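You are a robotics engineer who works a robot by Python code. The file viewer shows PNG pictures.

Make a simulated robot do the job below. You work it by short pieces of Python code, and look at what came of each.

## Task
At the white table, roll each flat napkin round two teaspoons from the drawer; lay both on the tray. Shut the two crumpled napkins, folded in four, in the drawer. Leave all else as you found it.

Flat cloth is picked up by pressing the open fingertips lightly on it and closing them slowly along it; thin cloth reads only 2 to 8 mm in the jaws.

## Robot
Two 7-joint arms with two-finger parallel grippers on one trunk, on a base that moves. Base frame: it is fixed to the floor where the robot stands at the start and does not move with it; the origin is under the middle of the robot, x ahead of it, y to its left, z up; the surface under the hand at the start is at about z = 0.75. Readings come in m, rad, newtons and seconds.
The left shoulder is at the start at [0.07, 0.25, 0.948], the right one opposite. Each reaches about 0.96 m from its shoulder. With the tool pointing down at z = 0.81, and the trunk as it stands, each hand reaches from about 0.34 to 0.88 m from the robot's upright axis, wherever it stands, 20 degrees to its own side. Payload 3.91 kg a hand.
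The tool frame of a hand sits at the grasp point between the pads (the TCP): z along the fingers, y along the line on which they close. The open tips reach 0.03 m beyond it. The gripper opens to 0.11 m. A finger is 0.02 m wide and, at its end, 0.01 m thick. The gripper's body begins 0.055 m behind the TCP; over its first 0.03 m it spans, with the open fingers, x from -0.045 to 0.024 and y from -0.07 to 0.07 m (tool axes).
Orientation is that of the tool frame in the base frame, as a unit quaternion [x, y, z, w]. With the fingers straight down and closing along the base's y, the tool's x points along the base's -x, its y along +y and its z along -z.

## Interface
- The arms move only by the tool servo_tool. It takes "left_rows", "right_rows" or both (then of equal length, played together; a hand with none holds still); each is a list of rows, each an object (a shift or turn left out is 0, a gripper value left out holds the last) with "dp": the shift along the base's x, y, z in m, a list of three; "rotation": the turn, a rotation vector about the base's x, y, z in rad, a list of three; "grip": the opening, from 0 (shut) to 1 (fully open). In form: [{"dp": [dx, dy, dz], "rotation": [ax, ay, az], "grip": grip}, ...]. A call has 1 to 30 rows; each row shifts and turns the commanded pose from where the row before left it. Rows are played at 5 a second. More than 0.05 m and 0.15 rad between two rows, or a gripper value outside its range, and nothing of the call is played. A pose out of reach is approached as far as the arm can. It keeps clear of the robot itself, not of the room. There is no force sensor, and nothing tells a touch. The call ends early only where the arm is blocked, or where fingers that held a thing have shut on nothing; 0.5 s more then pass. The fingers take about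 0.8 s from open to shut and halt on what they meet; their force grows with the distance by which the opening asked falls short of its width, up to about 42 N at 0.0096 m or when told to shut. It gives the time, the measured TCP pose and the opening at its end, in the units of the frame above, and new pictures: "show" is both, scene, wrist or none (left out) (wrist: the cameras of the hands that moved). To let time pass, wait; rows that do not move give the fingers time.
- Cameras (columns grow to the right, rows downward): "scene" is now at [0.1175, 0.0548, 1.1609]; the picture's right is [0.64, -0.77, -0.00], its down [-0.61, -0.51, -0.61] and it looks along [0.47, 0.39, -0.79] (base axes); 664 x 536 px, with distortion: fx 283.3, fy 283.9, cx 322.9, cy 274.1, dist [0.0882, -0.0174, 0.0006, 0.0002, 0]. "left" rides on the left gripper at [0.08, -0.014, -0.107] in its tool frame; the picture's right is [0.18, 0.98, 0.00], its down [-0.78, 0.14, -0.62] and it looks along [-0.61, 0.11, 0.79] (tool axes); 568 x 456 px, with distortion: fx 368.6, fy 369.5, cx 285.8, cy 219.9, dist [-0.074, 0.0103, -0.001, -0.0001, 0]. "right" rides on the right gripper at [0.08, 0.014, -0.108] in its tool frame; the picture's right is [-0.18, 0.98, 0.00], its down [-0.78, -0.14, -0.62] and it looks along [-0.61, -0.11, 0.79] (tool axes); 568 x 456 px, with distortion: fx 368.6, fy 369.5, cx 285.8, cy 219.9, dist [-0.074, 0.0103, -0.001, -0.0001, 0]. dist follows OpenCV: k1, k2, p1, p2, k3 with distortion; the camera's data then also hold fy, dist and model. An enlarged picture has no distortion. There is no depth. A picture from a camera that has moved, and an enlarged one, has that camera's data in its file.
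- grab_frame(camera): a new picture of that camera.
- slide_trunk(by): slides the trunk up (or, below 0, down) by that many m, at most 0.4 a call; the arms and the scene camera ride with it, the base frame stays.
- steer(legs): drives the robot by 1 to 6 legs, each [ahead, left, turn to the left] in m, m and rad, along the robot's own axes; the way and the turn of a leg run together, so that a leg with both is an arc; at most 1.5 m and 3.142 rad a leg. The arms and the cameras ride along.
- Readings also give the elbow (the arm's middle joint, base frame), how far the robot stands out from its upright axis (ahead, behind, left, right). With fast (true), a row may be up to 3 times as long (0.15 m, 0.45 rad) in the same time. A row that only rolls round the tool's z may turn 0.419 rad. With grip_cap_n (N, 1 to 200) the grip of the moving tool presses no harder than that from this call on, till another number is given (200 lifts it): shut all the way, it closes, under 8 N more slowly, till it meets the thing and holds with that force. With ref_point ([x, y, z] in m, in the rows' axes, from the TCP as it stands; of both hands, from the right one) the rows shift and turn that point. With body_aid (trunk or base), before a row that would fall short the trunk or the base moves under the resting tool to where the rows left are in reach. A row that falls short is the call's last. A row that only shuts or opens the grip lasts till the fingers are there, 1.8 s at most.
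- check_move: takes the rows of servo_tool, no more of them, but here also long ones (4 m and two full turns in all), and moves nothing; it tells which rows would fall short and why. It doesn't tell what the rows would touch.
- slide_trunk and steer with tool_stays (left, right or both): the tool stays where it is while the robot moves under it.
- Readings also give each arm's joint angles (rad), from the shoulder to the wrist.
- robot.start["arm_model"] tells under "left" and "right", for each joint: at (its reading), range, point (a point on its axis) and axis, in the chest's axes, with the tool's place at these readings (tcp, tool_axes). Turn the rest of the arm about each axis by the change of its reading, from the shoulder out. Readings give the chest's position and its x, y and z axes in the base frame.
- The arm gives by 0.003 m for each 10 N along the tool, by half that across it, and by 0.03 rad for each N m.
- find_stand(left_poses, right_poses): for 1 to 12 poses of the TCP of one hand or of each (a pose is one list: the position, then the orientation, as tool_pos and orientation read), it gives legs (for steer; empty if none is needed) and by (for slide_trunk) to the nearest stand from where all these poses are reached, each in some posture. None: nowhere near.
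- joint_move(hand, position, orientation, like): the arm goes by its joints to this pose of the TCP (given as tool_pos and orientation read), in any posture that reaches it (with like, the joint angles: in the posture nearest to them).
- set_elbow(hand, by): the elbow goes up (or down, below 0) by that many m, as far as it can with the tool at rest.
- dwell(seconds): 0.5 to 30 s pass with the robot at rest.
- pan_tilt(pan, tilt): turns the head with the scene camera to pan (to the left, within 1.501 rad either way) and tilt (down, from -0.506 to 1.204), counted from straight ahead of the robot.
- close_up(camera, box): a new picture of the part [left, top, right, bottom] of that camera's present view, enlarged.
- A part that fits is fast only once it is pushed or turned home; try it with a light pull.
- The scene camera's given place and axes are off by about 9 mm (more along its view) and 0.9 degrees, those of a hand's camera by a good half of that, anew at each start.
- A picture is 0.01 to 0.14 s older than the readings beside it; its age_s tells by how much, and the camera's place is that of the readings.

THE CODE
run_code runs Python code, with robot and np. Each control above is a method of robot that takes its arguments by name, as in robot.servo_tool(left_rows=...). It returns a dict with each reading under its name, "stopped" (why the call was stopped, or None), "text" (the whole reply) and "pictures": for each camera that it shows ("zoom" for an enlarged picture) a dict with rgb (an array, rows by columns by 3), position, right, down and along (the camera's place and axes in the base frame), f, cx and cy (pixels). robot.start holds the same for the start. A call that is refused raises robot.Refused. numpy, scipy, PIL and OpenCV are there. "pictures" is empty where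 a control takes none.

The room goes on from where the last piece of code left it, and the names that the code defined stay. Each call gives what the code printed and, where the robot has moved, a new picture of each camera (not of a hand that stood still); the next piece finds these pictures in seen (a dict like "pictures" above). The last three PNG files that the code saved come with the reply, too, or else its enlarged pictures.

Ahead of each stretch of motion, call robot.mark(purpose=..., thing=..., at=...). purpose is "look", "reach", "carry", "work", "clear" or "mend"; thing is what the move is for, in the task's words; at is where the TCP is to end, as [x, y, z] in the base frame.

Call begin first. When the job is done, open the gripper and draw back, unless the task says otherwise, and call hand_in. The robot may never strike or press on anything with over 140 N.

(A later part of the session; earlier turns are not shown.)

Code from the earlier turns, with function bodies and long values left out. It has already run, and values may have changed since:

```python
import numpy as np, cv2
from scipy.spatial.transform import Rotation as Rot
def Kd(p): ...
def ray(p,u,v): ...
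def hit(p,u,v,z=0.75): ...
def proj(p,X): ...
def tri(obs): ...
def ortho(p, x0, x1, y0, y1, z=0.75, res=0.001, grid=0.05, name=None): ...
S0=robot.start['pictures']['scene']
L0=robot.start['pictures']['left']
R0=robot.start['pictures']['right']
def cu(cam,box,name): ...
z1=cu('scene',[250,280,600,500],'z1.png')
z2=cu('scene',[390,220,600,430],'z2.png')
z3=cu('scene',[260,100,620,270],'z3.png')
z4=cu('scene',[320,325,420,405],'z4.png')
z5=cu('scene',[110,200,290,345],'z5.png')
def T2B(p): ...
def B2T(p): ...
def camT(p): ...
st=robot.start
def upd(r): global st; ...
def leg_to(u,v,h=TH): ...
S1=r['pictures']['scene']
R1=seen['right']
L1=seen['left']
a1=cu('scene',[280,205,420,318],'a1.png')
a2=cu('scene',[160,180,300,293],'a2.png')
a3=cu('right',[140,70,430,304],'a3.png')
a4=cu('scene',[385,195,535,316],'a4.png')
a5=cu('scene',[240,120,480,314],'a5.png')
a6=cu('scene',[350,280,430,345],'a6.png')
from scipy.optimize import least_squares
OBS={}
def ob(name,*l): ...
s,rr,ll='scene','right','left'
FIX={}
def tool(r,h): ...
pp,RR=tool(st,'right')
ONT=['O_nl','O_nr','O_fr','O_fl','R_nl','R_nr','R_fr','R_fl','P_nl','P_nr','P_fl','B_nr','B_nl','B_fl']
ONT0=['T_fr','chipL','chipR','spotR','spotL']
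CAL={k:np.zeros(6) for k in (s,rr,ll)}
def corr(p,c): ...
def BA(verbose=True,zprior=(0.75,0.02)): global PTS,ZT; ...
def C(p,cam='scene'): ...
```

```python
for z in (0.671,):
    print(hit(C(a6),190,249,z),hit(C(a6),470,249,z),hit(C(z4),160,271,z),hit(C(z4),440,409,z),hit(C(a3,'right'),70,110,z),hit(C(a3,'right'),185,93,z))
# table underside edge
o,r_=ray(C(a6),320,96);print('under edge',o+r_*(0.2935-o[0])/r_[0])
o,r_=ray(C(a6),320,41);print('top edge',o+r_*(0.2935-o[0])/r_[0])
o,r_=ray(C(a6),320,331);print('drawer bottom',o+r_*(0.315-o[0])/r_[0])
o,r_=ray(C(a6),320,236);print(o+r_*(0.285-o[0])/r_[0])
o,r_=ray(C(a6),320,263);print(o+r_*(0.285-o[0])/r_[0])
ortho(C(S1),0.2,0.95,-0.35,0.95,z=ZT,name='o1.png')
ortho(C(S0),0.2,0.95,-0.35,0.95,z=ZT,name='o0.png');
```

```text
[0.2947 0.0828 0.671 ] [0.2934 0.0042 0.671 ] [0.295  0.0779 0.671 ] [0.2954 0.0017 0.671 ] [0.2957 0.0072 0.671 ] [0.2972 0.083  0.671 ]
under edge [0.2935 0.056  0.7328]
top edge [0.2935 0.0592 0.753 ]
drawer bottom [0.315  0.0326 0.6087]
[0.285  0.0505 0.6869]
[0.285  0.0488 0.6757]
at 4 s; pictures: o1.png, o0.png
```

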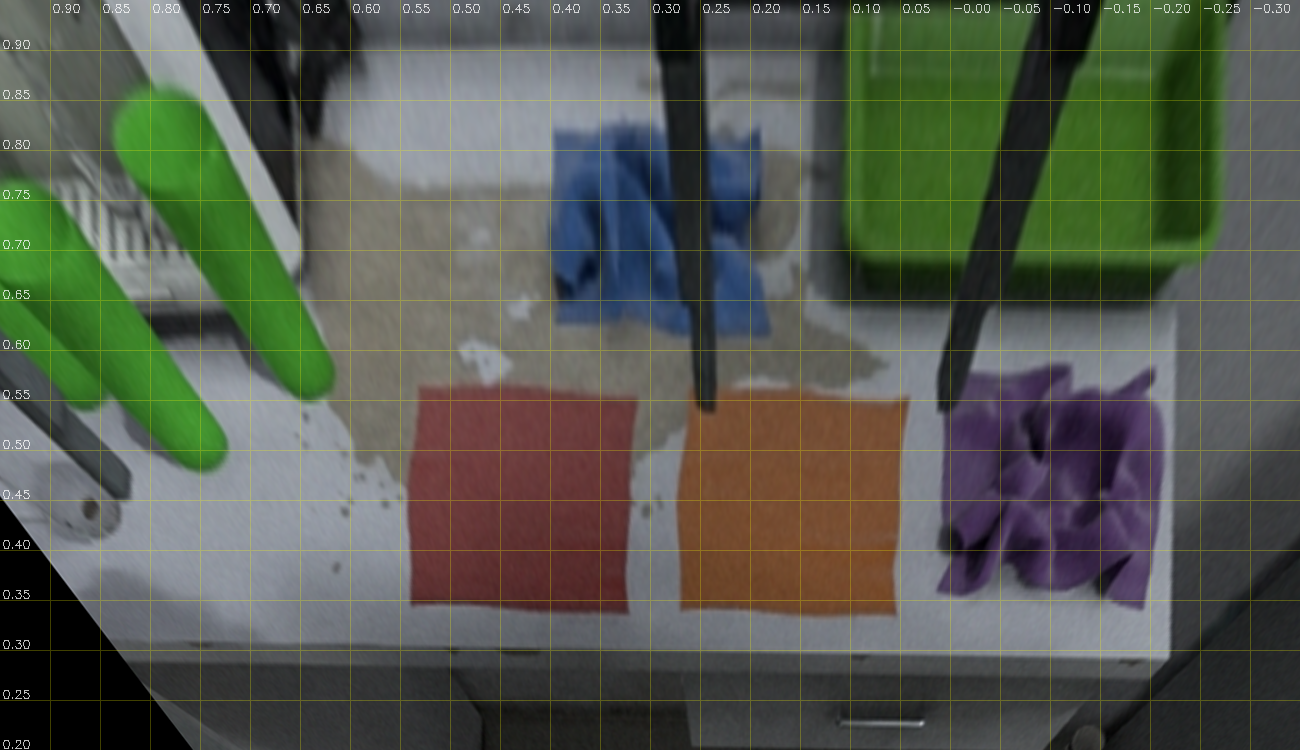

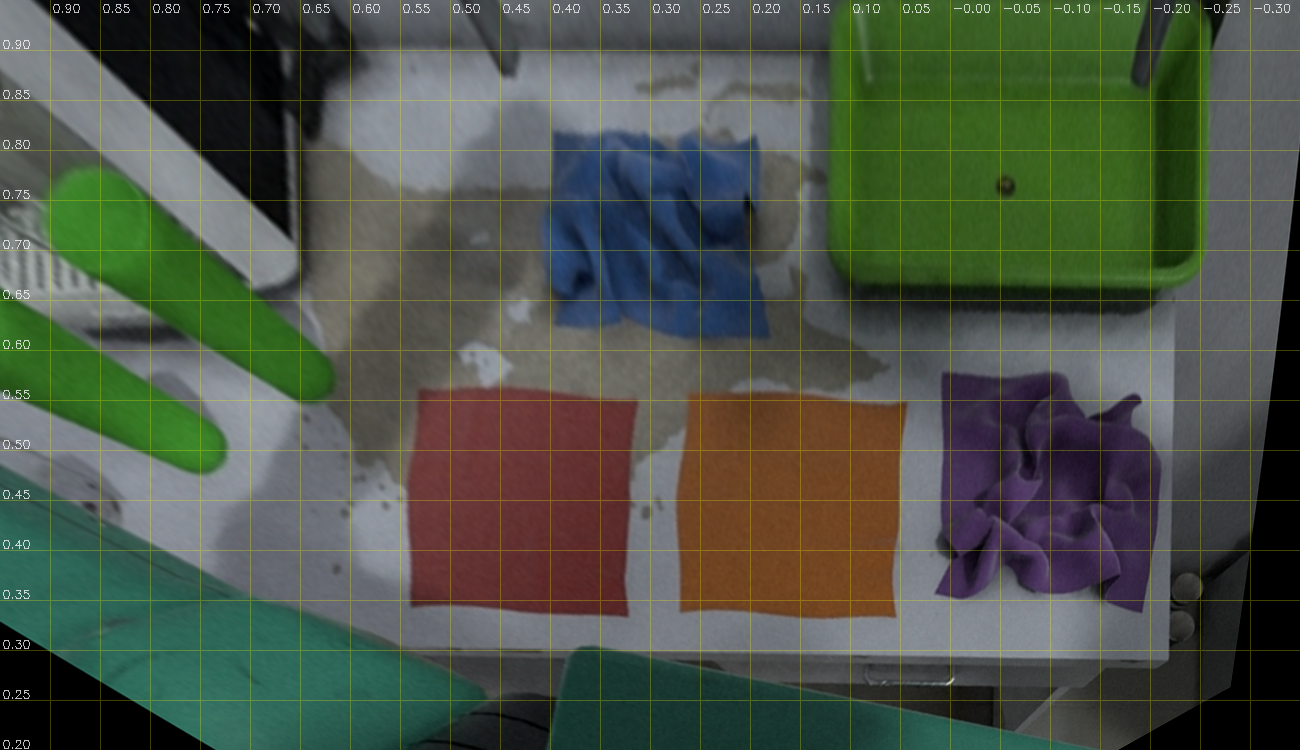

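```python
TH=0.193; Rz=Rot.from_euler('z',TH).as_matrix()
BA(False)
for n in ('T_fr','hL','hR','D_ll','O_nl','O_nr','O_fl','O_fr','R_nl','R_nr','R_fl','R_fr'): print(n,PTS[n])
print(hit(C(a6),190,249,.671),hit(C(a6),470,249,.671),hit(C(a2),20,496,ZT),hit(C(a2),640,497,ZT))
from scipy.spatial.transform import Slerp
from scipy.interpolate import PchipInterpolator
D0=np.diag([-1.,1,-1])
def rot(ax,deg): return Rot.from_rotvec(np.array(ax,float)/np.linalg.norm(ax)*np.radians(deg)).as_matrix()
UX,VY,ZZ=[1,0,0],[0,1,0],[0,0,1]
def down(yaw=0): return rot(ZZ,yaw)@D0
def poseT(h,r=None):
    p,R=tool(r or st,h); return B2T(p),Rz.T@R
CMD={}
def sync(h=None):
    for k in ([h] if h else ['left','right']):
        p,R=poseT(k); g=CMD[k][2] if k in CMD else 1.0
        CMD[k]=(p,R,g)
sync()
def W(p=None,R=None,g=None,n=None,v=None): return dict(p=p,R=R,g=g,n=n,v=v)
def samples(h,wps,v=0.04,w=0.13,start=None,ease=True):
    """poses per row through waypoints (smooth, shape-preserving)"""
    p,R,g=start or CMD[h]
    P=[np.array(p,float)];RS=[R];G=[g];N=[0]
    for i,k in enumerate(wps):
        p2=P[-1] if k['p'] is None else np.array(k['p'],float);R2=RS[-1] if k['R'] is None else k['R'];g2=G[-1] if k['g'] is None else k['g']
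        d=np.linalg.norm(p2-P[-1]);a=Rot.from_matrix(R2@RS[-1].T).magnitude()
        n=k['n'] or max(1,int(np.ceil(max(d/(k['v'] or v),a/w))))
        P.append(p2);RS.append(R2);G.append(g2);N.append(N[-1]+n)
    t=np.arange(1,N[-1]+1)
    Ps=PchipInterpolator(N,np.array(P))(t) if (len(N)>2 and ease) else np.stack([np.interp(t,N,np.array(P)[:,i]) for i in range(3)],1)
    Rs=Slerp(N,Rot.from_matrix(np.array(RS)))(t).as_matrix()
    Gs=np.interp(t,N,G)
    return list(zip(Ps,Rs,Gs))
def torows(h,sm,start=None):
    p,R,g=start or CMD[h];rows=[]
    for p2,R2,g2 in sm:
        rows.append(dict(dp=T2B(p2-p).tolist(),rotation=T2B(Rot.from_matrix(R2@R.T).as_rotvec()).tolist(),grip=float(np.clip(g2,0,1))))
        p,R=p2,R2
    return rows
def fit(sms):
    """split rows that are too long (both hands alike)"""
    n=max(len(x) for x in sms.values())
    sms={h:x+[x[-1]]*(n-len(x)) for h,x in sms.items()}
    out={h:[] for h in sms};prev={h:CMD[h] for h in sms}
    for i in range(n):
        k=1
        for h in sms:
            a,b=prev[h],sms[h][i]
            rv=Rot.from_matrix(a[1].T@b[1]).as_rotvec()
            lim=0.41 if np.linalg.norm(rv[:2])<1e-4 and np.linalg.norm(a[0]-b[0])<1e-6 else 0.1495
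            k=max(k,int(np.ceil(np.linalg.norm(b[0]-a[0])/0.0498)),int(np.ceil(np.linalg.norm(rv)/lim)))
        for h in sms:
            a,b=prev[h],sms[h][i];rv=Rot.from_matrix(b[1]@a[1].T).as_rotvec()
            for j in range(1,k+1):
                f=j/k;out[h].append((a[0]+(b[0]-a[0])*f,Rot.from_rotvec(rv*f).as_matrix()@a[1],a[2]+(b[2]-a[2])*f))
            prev[h]=b
    return out
def status(hs=('left','right')):
    for h in hs:
        p,R=poseT(h);c=CMD[h]
        print(h,'p',p,'err',p-c[0],'rerr %.3f'%Rot.from_matrix(R@c[1].T).magnitude(),'w',st[h+'_grip_width'],'q',st[h+'_joint angles'],'elb',B2T(st[h+'_elbow']).round(2))
def play(sms,show=None,**kw):
    sms=fit(sms);n=len(next(iter(sms.values())))
    for i in range(0,n,30):
        a={h+'_rows':torows(h,x[i:i+30]) for h,x in sms.items()}
        if show and i+30>=n: a['show']=show
        r=upd(robot.servo_tool(**a,**kw))
        for h,x in sms.items(): CMD[h]=x[i:i+30][-1]
        if r['stopped']:
            print(r['text']);status(sms.keys());sync();raise RuntimeError('stopped')
    status(sms.keys())
    return r
def go(left=None,right=None,v=0.04,w=0.13,show=None,ease=True,**kw):
    sms={h:samples(h,x,v,w,ease=ease) for h,x in (('left',left),('right',right)) if x}
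    return play(sms,show,**kw)
def chk(left=None,right=None):
    a={}
    for h,x in (('left',left),('right',right)):
        if not x: continue
        p,R,g=CMD[h];sm=[]
        for k in x:
            p=p if k['p'] is None else np.array(k['p'],float);R=R if k['R'] is None else k['R'];g=g if k['g'] is None else k['g']
            sm.append((p,R,g))
        a[h+'_rows']=torows(h,sm)
    n=max(len(x) for x in a.values())
    for k in a: a[k]+=[dict(dp=[0,0,0])]*(n-len(a[k]))
    r=robot.check_move(**a);print(r['text']);return r
def mark(purpose,thing,p): robot.mark(purpose=purpose,thing=thing,at=T2B(p).tolist())
status()
RH=rot(VY,-60)@down(-90);print(RH)
chk(right=[W([0.18,0.045,0.76],RH),W([0.28,0.045,0.68]),W([0.0,0.045,0.68])])
```

```text
chipR right [-1.5523  0.4281]
cost 13.737884481340314 ZT 0.751752675160458 {'scene': array([-0.0034,  0.0029,  0.0018, -0.0082,  0.0147,  0.0119]), 'right': array([-0.0016,  0.0034,  0.002 , -0.0014, -0.0029, -0.0103]), 'left': array([ 0.004 , -0.0007,  0.001 ,  0.001 ,  0.0043, -0.0028])}
T_fr [ 0.2947 -0.2155  0.7517]
hL [0.3146 0.0971 0.6701]
hR [ 0.3125 -0.0063  0.6714]
D_ll [0.3177 0.2782 0.6082]
O_nl [0.335  0.2729 0.7526]
O_nr [0.3308 0.0563 0.7536]
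O_fl [0.5525 0.2653 0.7533]
O_fr [0.5438 0.0481 0.7553]
R_nl [0.3366 0.5412 0.753 ]
R_nr [0.3294 0.3228 0.7532]
R_fl [0.5524 0.534  0.7531]
R_fr [0.5445 0.3163 0.7533]
[0.2938 0.0861 0.671 ] [0.2933 0.0074 0.671 ] [0.2975 0.5347 0.7518] [0.2954 0.2579 0.7518]
left p [0.2374 0.6596 0.935 ] err [0. 0. 0.] rerr 0.000 w 0.11 q [2.384, 1.166, -2.135, 1.726, 1.888, -1.719, 0.49] elb [-0.1   0.81  1.07]
right p [0.2103 0.1676 0.9895] err [0. 0. 0.] rerr 0.000 w 0.11 q [2.075, 0.414, -1.571, 1.737, -1.084, 1.682, -1.791] elb [ 0.11 -0.19  1.13]
[[-0.     0.5    0.866]
 [ 1.     0.     0.   ]
 [-0.     0.866 -0.5  ]]
right hand would fall short: row 1, 2, 3 (row 1: joint 4 at its end (1 is at the shoulder); short by 0.057 m and 0.384 rad; the last pose is in reach with the trunk moved by 0.1 m; with body_aid the robot looks for a place from which the rows are in reach)
at 4 s; pictures: scene
```

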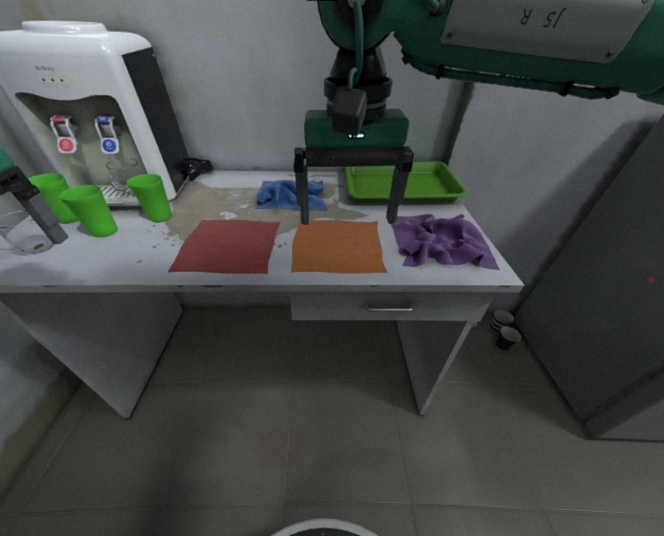

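```python
AM=robot.start['arm_model']
def fk(h,q):
    m=AM[h];R=np.eye(3);t=np.zeros(3);pts=[];axs=[]
    for i in range(7):
        a=np.array(m['axis'][i]);a=a/np.linalg.norm(a);p=np.array(m['point'][i])
        pts.append(R@p+t);axs.append(R@a)
        Ri=Rot.from_rotvec(a*(q[i]-m['at'][i])).as_matrix()
        t=R@(p-Ri@p)+t;R=R@Ri
    return R@np.array(m['tcp'])+t,R@np.array(m['tool_axes']).T,np.array(pts),np.array(axs)
def chest(r=None):
    r=r or st
    return B2T(r['chest position']),Rz.T@np.array(r['chest axes']).T
def fkT(h,q,ch=None):
    c,Rc=ch or chest();p,R,pts,axs=fk(h,q);return c+Rc@p,Rc@R,c+pts@Rc.T,axs@Rc.T
def ik(h,p,R,q0,ch=None,wq=0.003):
    rg=np.array(AM[h]['range']);q0=np.clip(q0,rg[:,0]+0.021,rg[:,1]-0.021)
    def f(q):
        a,B,_,_=fkT(h,q,ch)
        return np.r_[a-p,0.3*Rot.from_matrix(B@R.T).as_rotvec(),wq*(q-q0)]
    o=least_squares(f,q0,bounds=(rg[:,0]+0.02,rg[:,1]-0.02));return o.x,np.linalg.norm(o.fun[:6])
for h in ('left','right'): print(fkT(h,st[h+'_joint angles'])[0],poseT(h)[0])
print(chest())
for dz in (0.12,0.2):
  for pit,yw in ((-60,0),(-55,15)):
    Rr=rot(ZZ,yw)@rot(VY,pit)@down(-90)
    print(dz,pit,yw)
    chk(right=[W([0.21,0.1676,0.9895-dz]),W([0.2,0.045,0.74-dz],Rr),W([0.28,0.045,0.68-dz]),W([0.1,0.045,0.68-dz]),W([0.05,0.045,0.68-dz]),W([0.0,0.045,0.68-dz])])
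```

```text
[0.234  0.6584 0.9378] [0.2374 0.6596 0.935 ]
[0.2065 0.1658 0.9914] [0.2103 0.1676 0.9895]
(array([-0.2858,  0.2001,  0.9472]), array([[ 1.    , -0.0095,  0.0035],
       [ 0.0095,  1.    ,  0.0013],
       [-0.0035, -0.0013,  1.    ]]))
0.12 -60 0
right hand would fall short: row 2, 3, 4, 5, 6 (row 2: joint 5 at its end (1 is at the shoulder); short by 0.061 m and 0.401 rad; another posture of the arm reaches the last pose; with body_aid the robot looks for a place from which the rows are in reach)
0.12 -55 15
right hand would fall short: row 2, 3, 4, 5, 6 (row 2: joint 5 at its end (1 is at the shoulder); short by 0.041 m and 0.227 rad; another posture of the arm reaches the last pose; with body_aid the robot looks for a place from which the rows are in reach)
0.2 -60 0
right hand would fall short: row 2, 3, 4, 5, 6 (row 2: joint 5 at its end (1 is at the shoulder); short by 0.087 m and 0.576 rad; another posture of the arm reaches the last pose; with body_aid the robot looks for a place from which the rows are in reach)
0.2 -55 15
right hand would fall short: row 2, 3, 4, 5, 6 (row 2: joint 5 at its end (1 is at the shoulder); short by 0.066 m and 0.384 rad; another posture of the arm reaches the last pose; with body_aid the robot looks for a place from which the rows are in reach)
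at 4 s; pictures: scene
```

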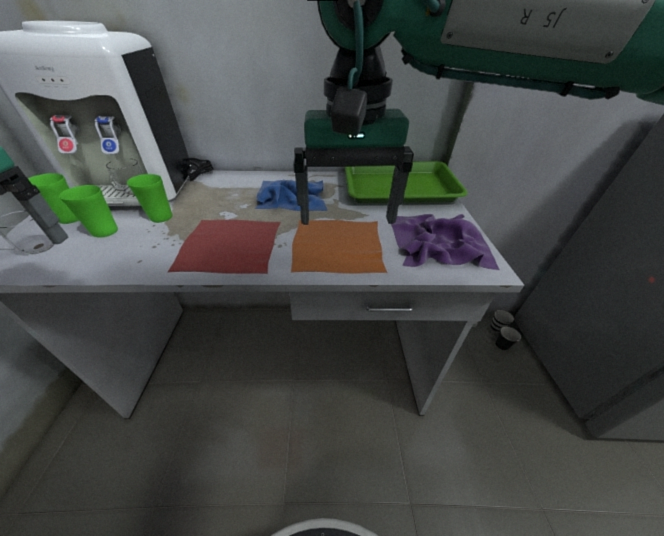

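```python
def chks(left=None,right=None):
    a={}
    for h,x in (('left',left),('right',right)):
        if not x: continue
        p,R,g=CMD[h];sm=[]
        for k in x:
            p=p if k['p'] is None else np.array(k['p'],float);R=R if k['R'] is None else k['R'];g=g if k['g'] is None else k['g']
            sm.append((p,R,g))
        a[h+'_rows']=torows(h,sm)
    n=max(len(x) for x in a.values())
    for k in a: a[k]+=[dict(dp=[0,0,0])]*(n-len(a[k]))
    return robot.check_move(**a)['text'][:230]
for dz in (0.0,0.15):
  for pit in (-55,-45):
    for yw in (0,20,35):
      Rr=rot(ZZ,yw)@rot(VY,pit)@down(-90)
      print(dz,pit,yw,chks(right=[W([0.21,0.1676,0.9895-dz]),W([0.23,0.03,0.72-dz],Rr),W([0.28,0.045,0.68-dz]),W([0.1,0.045,0.68-dz]),W([0.05,0.045,0.68-dz]),W([0.0,0.045,0.68-dz])]))
      #
for dz in (0.0,0.15):
  for pit in (-55,-45):
    for yw in (0,-20,-35):
     for sg in (90,-90):
      Rr=rot(ZZ,yw)@rot(VY,pit)@down(sg)
      print('L',dz,pit,yw,sg,chks(left=[W([0.237,0.66,0.935-dz]),W([0.22,0.07,0.72-dz],Rr),W([0.28,0.045,0.68-dz]),W([0.1,0.045,0.68-dz]),W([0.05,0.045,0.68-dz]),W([0.0,0.045,0.68-dz])])[:120])
```

```text
0.0 -55 0 right hand would fall short: row 4, 5, 6 (row 4: joint 3, 4, 5 at its end (1 is at the shoulder); short by 0.049 m and 0.0 rad; the last pose is in reach with the trunk moved by 0.1 m; with body_aid the robot looks for a place fro
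0.0 -55 20 right hand would fall short: row 4, 5, 6 (row 4: joint 5 at its end (1 is at the shoulder); short by 0.162 m and 0.0 rad; the last pose is in reach with the trunk moved by 0.15 m; with body_aid the robot looks for a place from whi
0.0 -55 35 right hand would fall short: row 4, 5, 6 (row 4: joint 4, 5 at its end (1 is at the shoulder); short by 0.042 m and 0.0 rad; the last pose is in reach with the trunk moved by 0.15 m; with body_aid the robot looks for a place from 
0.0 -45 0 right hand would fall short: row 4, 5, 6 (row 4: joint 4 at its end (1 is at the shoulder); short by 0.045 m and 0.0 rad; the last pose is in reach with the trunk moved by 0.15 m; with body_aid the robot looks for a place from whi
0.0 -45 20 right hand would fall short: row 4, 5, 6 (row 4: joint 4, 5 at its end (1 is at the shoulder); short by 0.051 m and 0.0 rad; the last pose is in reach with the trunk moved by 0.15 m; with body_aid the robot looks for a place from 
0.0 -45 35 right hand would fall short: row 4, 5, 6 (row 4: joint 4 at its end (1 is at the shoulder); short by 0.039 m and 0.0 rad; the last pose is in reach with the trunk moved by 0.15 m; with body_aid the robot looks for a place from whi
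0.15 -55 0 right hand would fall short: row 2, 3, 4, 5, 6 (row 2: joint 5 at its end (1 is at the shoulder); short by 0.064 m and 0.367 rad; another posture of the arm reaches the last pose; with body_aid the robot looks for a place from whi
0.15 -55 20 right hand would fall short: row 2, 3, 4, 5, 6 (row 2: joint 5 at its end (1 is at the shoulder); short by 0.033 m and 0.175 rad; another posture of the arm reaches the last pose; with body_aid the robot looks for a place from whi
0.15 -55 35 every row is in reach
0.15 -45 0 right hand would fall short: row 4, 5, 6 (row 4: joint 3, 5 at its end (1 is at the shoulder); short by 0.158 m and 0.017 rad; another posture of the arm reaches the last pose; with body_aid the robot looks for a place from which 
0.15 -45 20 right hand would fall short: row 2, 3, 4, 5, 6 (row 2: joint 5 at its end (1 is at the shoulder); short by 0.015 m and 0.07 rad; another posture of the arm reaches the last pose; with body_aid the robot looks for a place from whic
0.15 -45 35 every row is in reach
L 0.0 -55 0 90 left hand would fall short: row 5, 6 (row 5: the arm would meet the robot's body; short by 0.039 m and 0.0 rad; the last
L 0.0 -55 0 -90 left hand would fall short: row 5, 6 (row 5: the arm would meet the robot's body; short by 0.008 m and 0.0 rad; the last
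L 0.0 -55 -20 90 left hand would fall short: row 6 (row 6: the arm would meet the robot's body; short by 0.049 m and 0.0 rad; the last po
L 0.0 -55 -20 -90 left hand would fall short: row 6 (row 6: the arm would meet the robot's body; short by 0.048 m and 0.0 rad; the last po
L 0.0 -55 -35 90 left hand would fall short: row 6 (row 6: the arm would meet the robot's body; short by 0.03 m and 0.0 rad; the last pos
L 0.0 -55 -35 -90 left hand would fall short: row 6 (row 6: the arm would meet the robot's body; short by 0.029 m and 0.0 rad; the last po
L 0.0 -45 0 90 left hand would fall short: row 4, 5, 6 (row 4: the arm would meet the robot's body; short by 0.02 m and 0.0 rad; the la
L 0.0 -45 0 -90 left hand would fall short: row 6 (row 6: the arm would meet the robot's body; short by 0.036 m and 0.0 rad; the last po
L 0.0 -45 -20 90 left hand would fall short: row 6 (row 6: the arm would meet the robot's body; short by 0.03 m and 0.0 rad; the last pos
L 0.0 -45 -20 -90 left hand would fall short: row 6 (row 6: the arm would meet the robot's body; short by 0.028 m and 0.0 rad; the last po
L 0.0 -45 -35 90 left hand would fall short: row 6 (row 6: the arm would meet the robot's body; short by 0.013 m and 0.0 rad; the last po
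L 0.0 -45 -35 -90 left hand would fall short: row 6 (row 6: the arm would meet the robot's body; short by 0.011 m and 0.0 rad; the last po
L 0.15 -55 0 90 every row is in reach
L 0.15 -55 0 -90 every row is in reach
L 0.15 -55 -20 90 every row is in reach
L 0.15 -55 -20 -90 every row is in reach
L 0.15 -55 -35 90 every row is in reach
L 0.15 -55 -35 -90 every row is in reach
L 0.15 -45 0 90 every row is in reach
L 0.15 -45 0 -90 every row is in reach
L 0.15 -45 -20 90 every row is in reach
L 0.15 -45 -20 -90 every row is in reach
L 0.15 -45 -35 90 every row is in reach
L 0.15 -45 -35 -90 every row is in reach
at 4 s; pictures: scene
```

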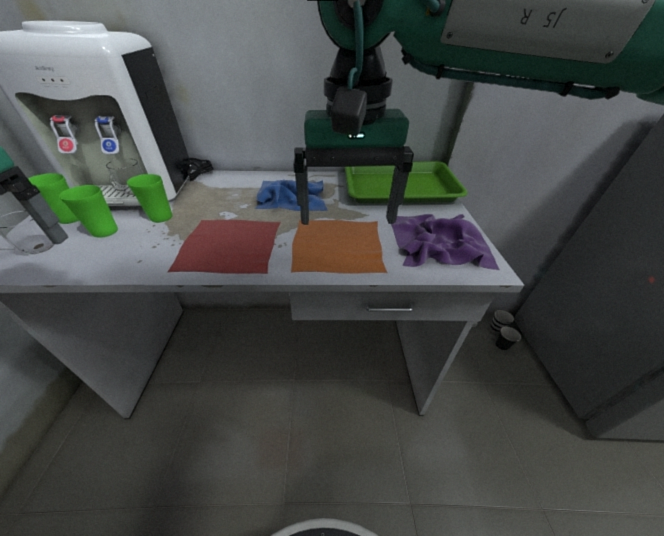

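```python
for dz in (0.15,0.2):
  for pit in (-70,-62):
    for yw in (0,-15):
     for sg in (90,-90):
      Rr=rot(ZZ,yw)@rot(VY,pit)@down(sg)
      print('L',dz,pit,yw,sg,chks(left=[W([0.237,0.66,0.935-dz]),W([0.22,0.07,0.70-dz],Rr),W([0.28,0.045,0.68-dz]),W([0.1,0.045,0.68-dz]),W([0.05,0.045,0.68-dz]),W([0.0,0.045,0.68-dz])])[:120])
```

```text
L 0.15 -70 0 90 every row is in reach
L 0.15 -70 0 -90 every row is in reach
L 0.15 -70 -15 90 every row is in reach
L 0.15 -70 -15 -90 every row is in reach
L 0.15 -62 0 90 every row is in reach
L 0.15 -62 0 -90 every row is in reach
L 0.15 -62 -15 90 every row is in reach
L 0.15 -62 -15 -90 every row is in reach
L 0.2 -70 0 90 left hand would fall short: row 3 (row 3: the arm would meet the robot's body; short by 0.01 m and 0.0 rad; another post
L 0.2 -70 0 -90 every row is in reach
L 0.2 -70 -15 90 every row is in reach
L 0.2 -70 -15 -90 every row is in reach
L 0.2 -62 0 90 every row is in reach
L 0.2 -62 0 -90 every row is in reach
L 0.2 -62 -15 90 every row is in reach
L 0.2 -62 -15 -90 every row is in reach
at 4 s; pictures: scene
```

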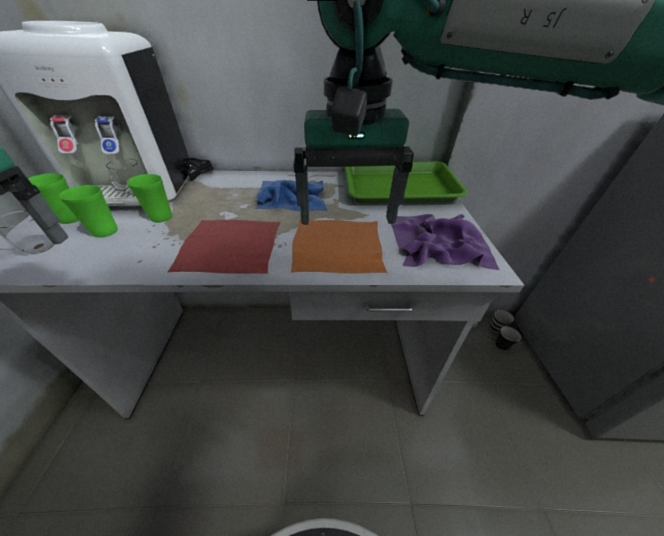

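```python
RH=rot(VY,-70)@down(-90)
bar=np.array([0.294,0.046,0.671])
pg=bar-0.02*RH[:,2]
pre=pg-0.04*RH[:,2]
mark('reach','drawer handle',pg)
upd(robot.slide_trunk(by=0.15));sync()
go(left=[W([0.2,0.25,0.82],rot(VY,-50)@down(-65),0.5),W(pre,RH,0.3,v=0.03)],v=0.045)
print(st['chest position'])
b1=cu('left',[130,60,440,310],'b1.png')
```

```text
left p [0.2361 0.0458 0.6929] err [-0.0016 -0.0002  0.0014] rerr 0.005 w 0.0327 q [1.229, -0.222, -2.196, 1.489, 0.126, -1.658, 0.627] elb [0.14 0.35 0.96]
[-0.3173, 0.1395, 1.0971]
at 12 s; pictures: scene, right, left, b1.png
```

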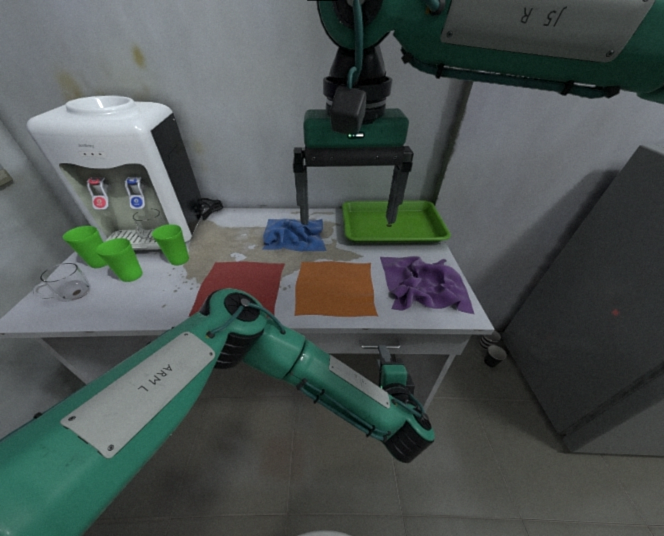

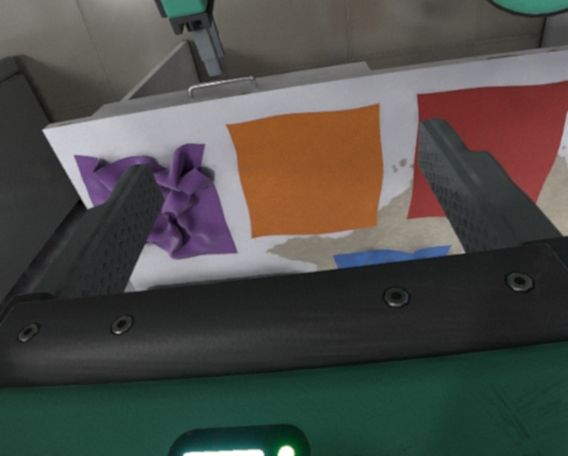

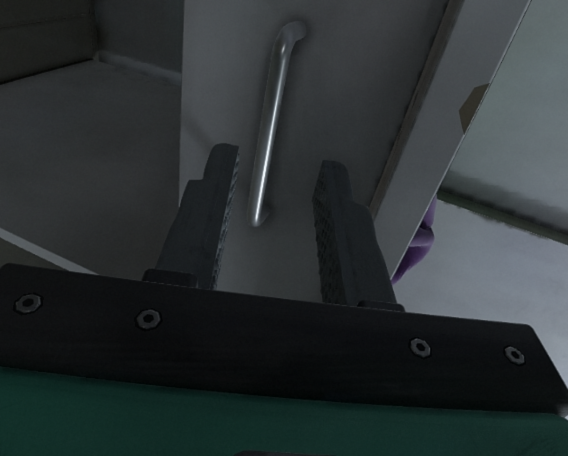

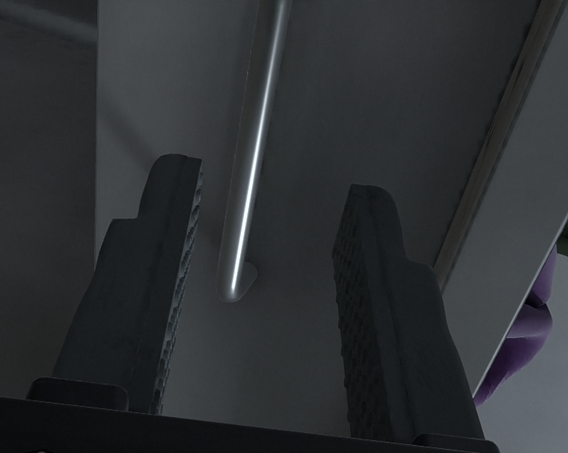

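```python
L2=seen['left'];S2=seen['scene'];R2=seen['right']
print(proj(C(L2,'left'),[PTS['hL'],PTS['hR'],PTS['chipL'],PTS['chipR'],[0.294,0.086,.671],[0.294,0.007,.671]]))
ob('hL',('left',L2,296,30));ob('hR',('left',b1,246,271))
ob('chipL',('left',L2,491,84));ob('chipR',('left',L2,465,135))
ob('O_nl',('right',R2,380,104));ob('O_nr',('right',R2,226,124.5));ob('O_fr',('right',R2,251.5,237));ob('O_fl',('right',R2,377,227))
ob('R_nr',('right',R2,417,93.5));ob('R_fr',('right',R2,407,218));ob('P_nl',('right',R2,205,143.5));ob('P_nr',('right',R2,74,155));ob('P_fl',('right',R2,238,253));ob('T_fr',('right',R2,47,125))
BA(False)
for n in ('hL','hR','chipL','chipR','D_ll'): print(n,PTS[n])
for uv in ((270,20),(250,160),(235,270)):
    print([hit(C(b1,'left'),*uv,z) for z in (0.669,0.672)])
    o,r_=ray(C(b1,'left'),*uv);print(o+r_*(0.294-o[0])/r_[0])
```

```text
[[310.1054  26.0623]
 [273.8701 206.9117]
 [498.3879  75.8306]
 [473.3726 125.4433]
 [292.9695  58.836 ]
 [265.1937 204.2365]]
T_fr right [-4.2847  7.6151]
B_nl scene [-1.5034  0.0916]
chipR right [-2.6347  0.2418]
hR right [1.5466 0.5907]
cost 32.74352994516957 ZT 0.7494348808114017 {'scene': array([-0.0023,  0.0032,  0.002 , -0.0105,  0.0136,  0.0105]), 'right': array([ 0.0008,  0.003 ,  0.0034,  0.0005, -0.0091, -0.015 ]), 'left': array([ 0.006 , -0.0045,  0.002 , -0.0027,  0.0013, -0.01  ])}
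hL [0.3165 0.0958 0.6636]
hR [ 0.3144 -0.0083  0.6655]
chipL [0.2939 0.1019 0.7495]
chipR [0.2937 0.0806 0.7494]
D_ll [0.3174 0.2772 0.605 ]
[array([0.2831, 0.0859, 0.669 ]), array([0.2742, 0.0885, 0.672 ])]
[0.294  0.0826 0.6654]
[array([0.2864, 0.0487, 0.669 ]), array([0.2773, 0.0537, 0.672 ])]
[0.294  0.0447 0.6665]
[array([0.2905, 0.009 , 0.669 ]), array([0.2812, 0.0163, 0.672 ])]
[0.294  0.0063 0.6679]
at 12 s; pictures: none, as the robot has not moved
```

```python
OBS['T_fr'].pop()
bar=np.array([0.294,0.045,0.666]);pg=bar-0.02*RH[:,2]
mark('reach','drawer handle',pg)
go(left=[W(pg+[-0.012,0,0.002],g=0.26,n=2),W(pg,g=0.24,n=2),W(g=0.0,n=1)])
if 0.003<st['left_grip_width']<0.014:
    mark('work','drawer',pg+[-0.22,0,0])
    go(left=[W(pg+[-0.02,0,0],n=2),W(pg+[-0.2,0,0],n=7),W(pg+[-0.22,0,0],n=2)])
```

```text
left p [0.273  0.0442 0.6742] err [-0.0022 -0.0008  0.0014] rerr 0.005 w 0.0076 q [1.136, -0.178, -2.107, 1.363, 0.012, -1.552, 0.525] elb [0.13 0.36 0.92]
left p [0.0539 0.0464 0.675 ] err [-0.0013  0.0014  0.0022] rerr 0.005 w 0.0076 q [0.684, -0.129, -1.981, 1.669, -0.485, -1.965, 0.251] elb [0.02 0.38 0.79]
at 17 s; pictures: scene, left
```

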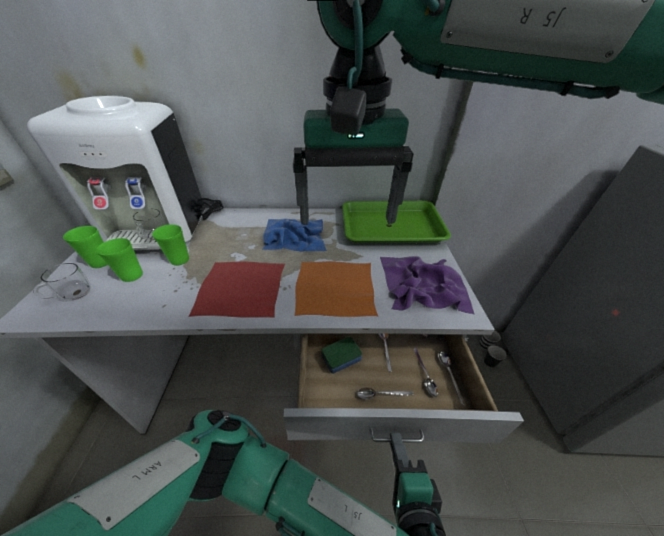

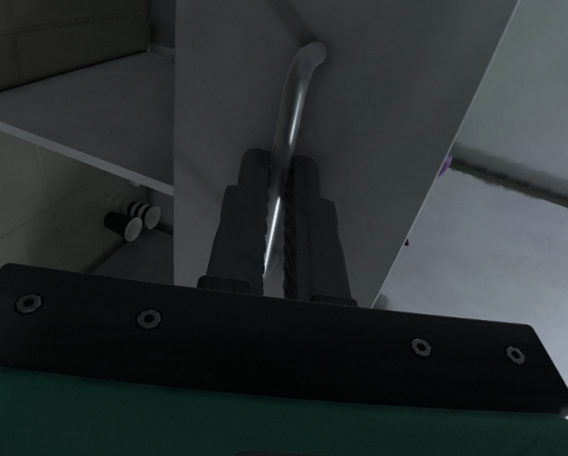

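```python
S3=seen['scene']
c1=cu('scene',[295,305,505,440],'c1.png')
c2=cu('scene',[345,320,475,425],'c2.png')
ortho(C(c1),0.05,0.5,-0.22,0.3,z=0.63,res=0.0006,name='c3.png');
```

```text
at 17 s; pictures: c1.png, c2.png, c3.png
```

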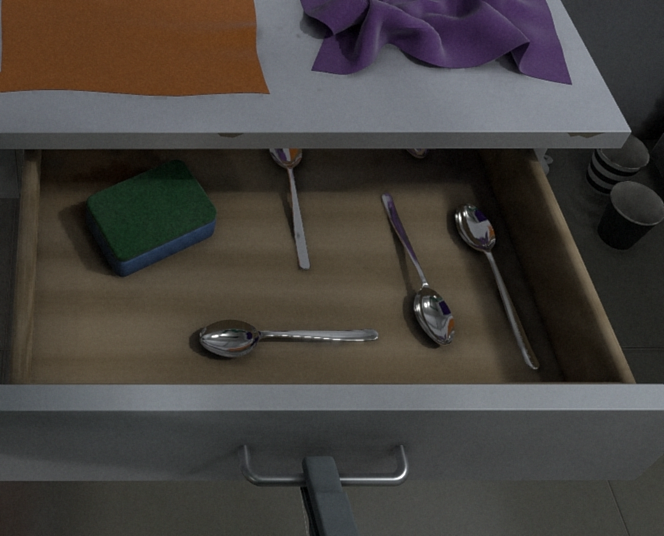

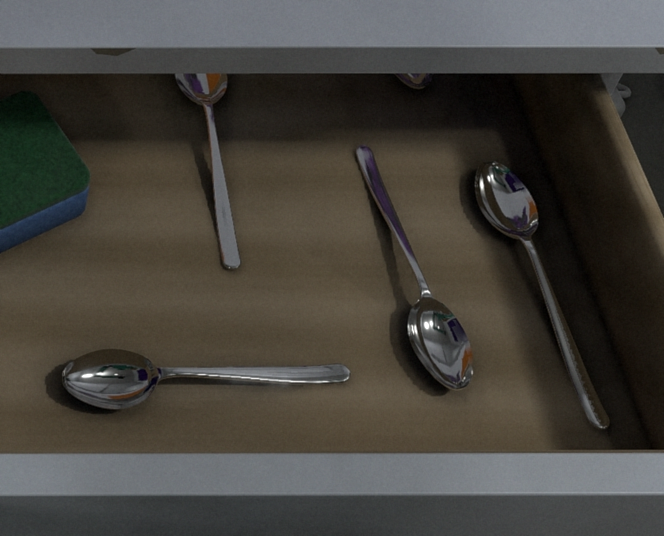

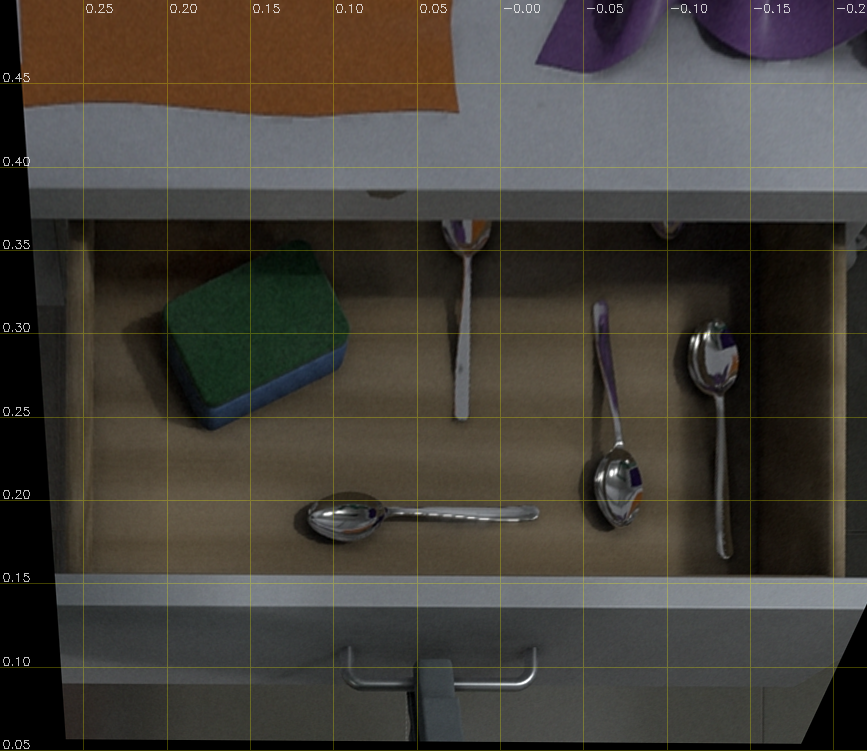

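```python
for yw,pit in ((0,-70),(-12,-70),(0,-58),(-10,-60)):
    Rr=rot(ZZ,yw)@rot(VY,pit)@down(-90)
    b2=bar+[-0.305,0,0]
    print(yw,pit,chks(left=[W(b2-0.02*Rr[:,2],Rr),W(b2-0.045*Rr[:,2],Rr),W(b2-0.045*Rr[:,2]+[0,0,0.12],Rr)]))
```

```text
0 -70 left hand would fall short: row 3 (row 3: the arm would meet the robot's body; short by 0.013 m and 0.0 rad; the last pose is in reach with the trunk moved by 0.05 m; with body_aid the robot looks for a place from which the rows a
-12 -70 left hand would fall short: row 3 (row 3: the arm would meet the robot's body; short by 0.013 m and 0.0 rad; the last pose is in reach with the trunk moved by 0.05 m; with body_aid the robot looks for a place from which the rows a
0 -58 left hand would fall short: row 3 (row 3: the arm would meet the robot's body; short by 0.058 m and 0.0 rad; the last pose is in reach with the trunk moved by 0.1 m; with body_aid the robot looks for a place from which the rows ar
-10 -60 left hand would fall short: row 3 (row 3: the arm would meet the robot's body; short by 0.05 m and 0.0 rad; the last pose is in reach with the trunk moved by 0.05 m; with body_aid the robot looks for a place from which the rows ar
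at 17 s; pictures: scene
```

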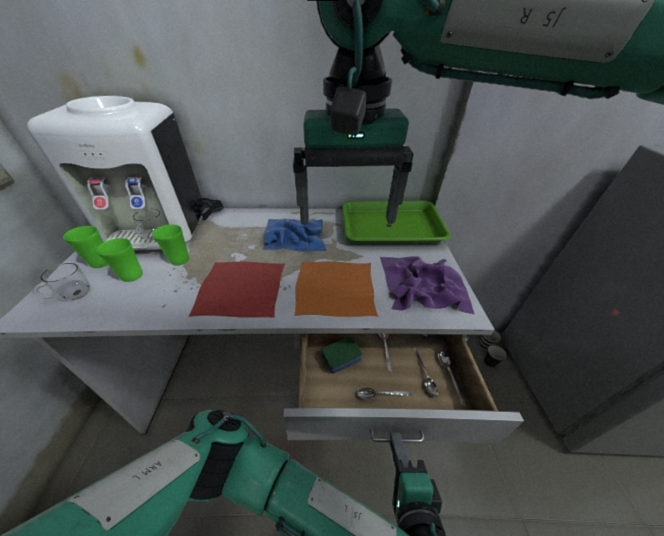

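```python
mark('work','drawer',pg+[-0.30,0,0])
go(left=[W(pg+[-0.30,0,0],n=7)])
c1=cu('scene',[285,305,515,490],'c1.png')
ortho(C(c1),0.0,0.45,-0.22,0.3,z=0.63,res=0.0006,name='c3.png');
```

```text
left p [-0.0257  0.0469  0.6755] err [-0.0009  0.0019  0.0027] rerr 0.009 w 0.0076 q [0.436, -0.115, -1.941, 1.7, -0.773, -2.0, 0.096] elb [-0.06  0.39  0.74]
at 19 s; pictures: scene, left, c1.png, c3.png
```

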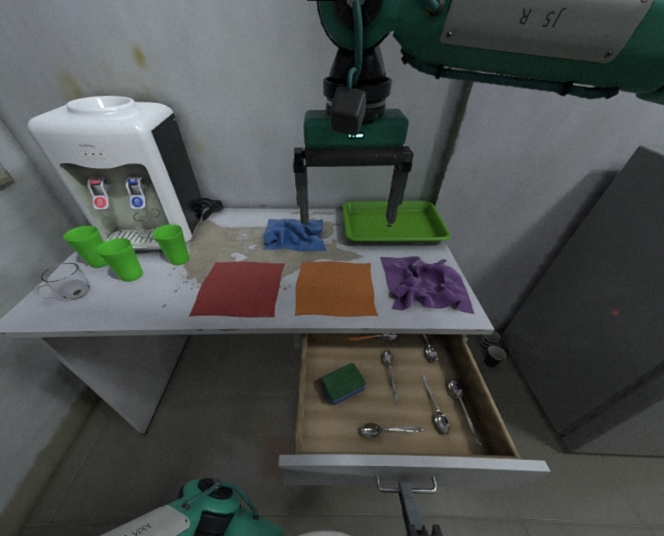

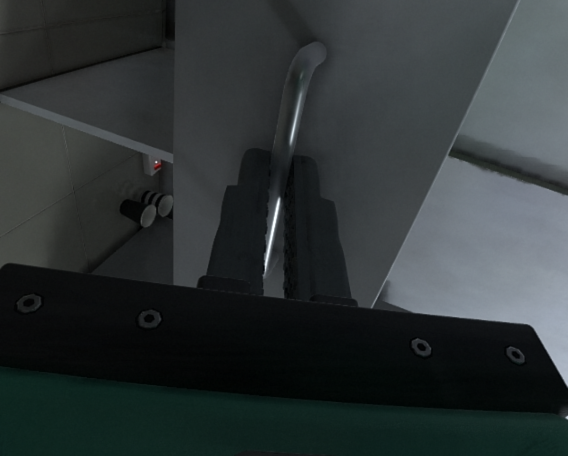

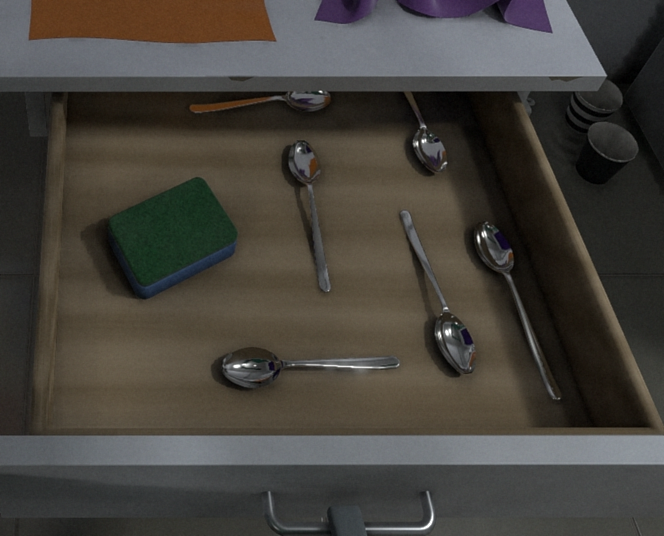

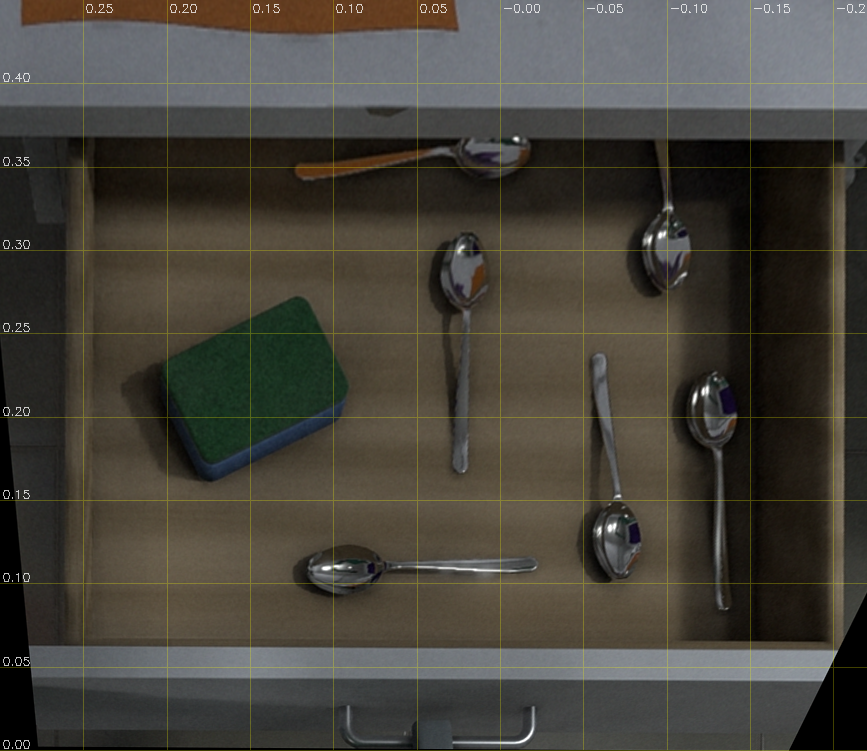

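```python
S4=seen['scene']
d1=cu('scene',[350,340,440,413],'d1.png')
d2=cu('scene',[410,368,505,445+5],'d2.png')
d3=cu('scene',[345,395,440,470],'d3.png')
```

```text
at 20 s; pictures: d1.png, d2.png, d3.png
```

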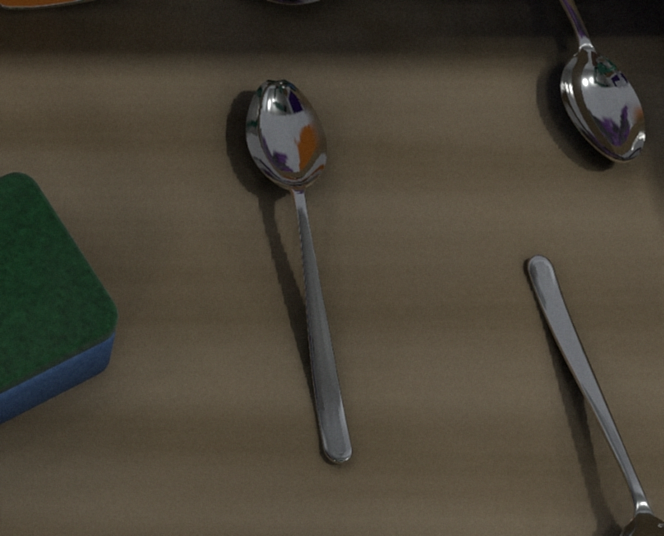

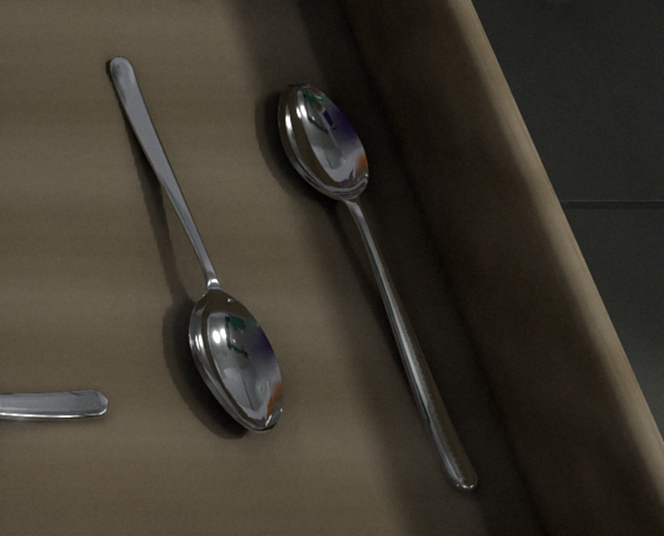

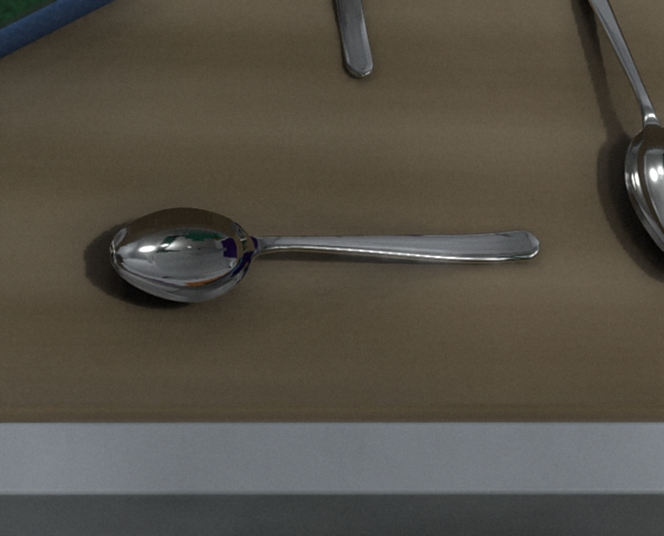

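```python
c2s=C(c2);c2s['position']=c2s['position']+[-0.0796,0,0]
SP={}
for n,a,(p,u,v) in (('B_end',(232,268),(d1,339,462)),('B_neck',(208,105),(d1,299,192)),('C_end',(363,147),(d2,119,57)),('C_neck',(426,292),(d2,213,286)),('C_tip',(461,389),(d2,263,431)),
   ('D_end',(601,428),(d2,468,490)),('D_neck',(526,238),(d2,352,201)),('D_tip',(490,161),(d2,300,84)),('A_end',(350,373),(d3,540,245)),('A_neck',(160,374),(d3,258,245)),('A_tip',(62,375),(d3,110,252))):
    SP[n],e=tri([(c2s,*a),(C(p),u,v)]);print(n,SP[n],e)
for zf in (0.62,0.625):
  print(zf)
  for n,(p,u,v),dz in (('B_end',(d1,339,462),.002),('B_neck',(d1,299,192),.01),('B_tip',(d1,277,80),.01),('C_end',(d2,119,57),.002),('C_neck',(d2,213,286),.01),('D_end',(d2,468,490),.002),('D_neck',(d2,352,201),.01),('A_end',(d3,540,245),.002),('A_neck',(d3,258,245),.01)):
    print(n,hit(C(p),u,v,zf+dz))
```

```text
B_end [0.1618 0.0267 0.6405] [0.0004, 0.0004]
B_neck [0.2503 0.0256 0.6531] [0.0003, 0.0003]
C_end [ 0.2371 -0.0593  0.6324] [0.0004, 0.0004]
C_neck [ 0.1387 -0.0597  0.6583] [0.0007, 0.0007]
C_tip [ 0.0972 -0.0675  0.6451] [0.0009, 0.0009]
D_end [ 0.0795 -0.1281  0.6433] [0.0001, 0.0001]
D_neck [ 0.1709 -0.1206  0.6517] [0.0005, 0.0005]
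D_tip [ 0.2144 -0.1158  0.6534] [0.0002, 0.0002]
A_end [ 0.1082 -0.0201  0.639 ] [0.0004, 0.0004]
A_neck [0.1099 0.0692 0.6356] [0.0, 0.0]
A_tip [0.1032 0.118  0.6492] [0.0003, 0.0003]
0.62
B_end [0.17   0.0223 0.622 ]
B_neck [0.2637 0.0199 0.63  ]
B_tip [0.3103 0.0197 0.63  ]
C_end [ 0.2427 -0.0628  0.622 ]
C_neck [ 0.1505 -0.0701  0.63  ]
D_end [ 0.0864 -0.1383  0.622 ]
D_neck [ 0.1809 -0.1304  0.63  ]
A_end [ 0.1143 -0.0253  0.622 ]
A_neck [0.1119 0.0681 0.63  ]
0.625
B_end [0.1677 0.0236 0.627 ]
B_neck [0.2608 0.0212 0.635 ]
B_tip [0.3071 0.0211 0.635 ]
C_end [ 0.24   -0.0609  0.627 ]
C_neck [ 0.1484 -0.0681  0.635 ]
D_end [ 0.0848 -0.1358  0.627 ]
D_neck [ 0.1785 -0.128   0.635 ]
A_end [ 0.1125 -0.0237  0.627 ]
A_neck [0.1101 0.0691 0.635 ]
at 20 s; pictures: none, as the robot has not moved
```

```python
mark('reach','teaspoon',[0.232,0.023,0.665])
print(chks(right=[W([0.2,0.023,0.80],down(0)),W([0.232,0.023,0.66]),W([0.232,0.023,0.83]),W([0.39,0.16,0.79],down(-90))]))
go(right=[W([0.19,0.04,0.86],down(0),0.4),W([0.2,0.023,0.77],g=0.27,v=0.03)],v=0.045)
R5=seen['right'] if False else None
```

```text
every row is in reach
right p [0.1981 0.0222 0.7716] err [-0.0019 -0.0008  0.0016] rerr 0.007 w 0.03 q [1.569, 0.761, -1.95, 2.037, -1.756, 1.23, -1.824] elb [ 0.09 -0.31  1.09]
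at 23 s; pictures: scene, right
```

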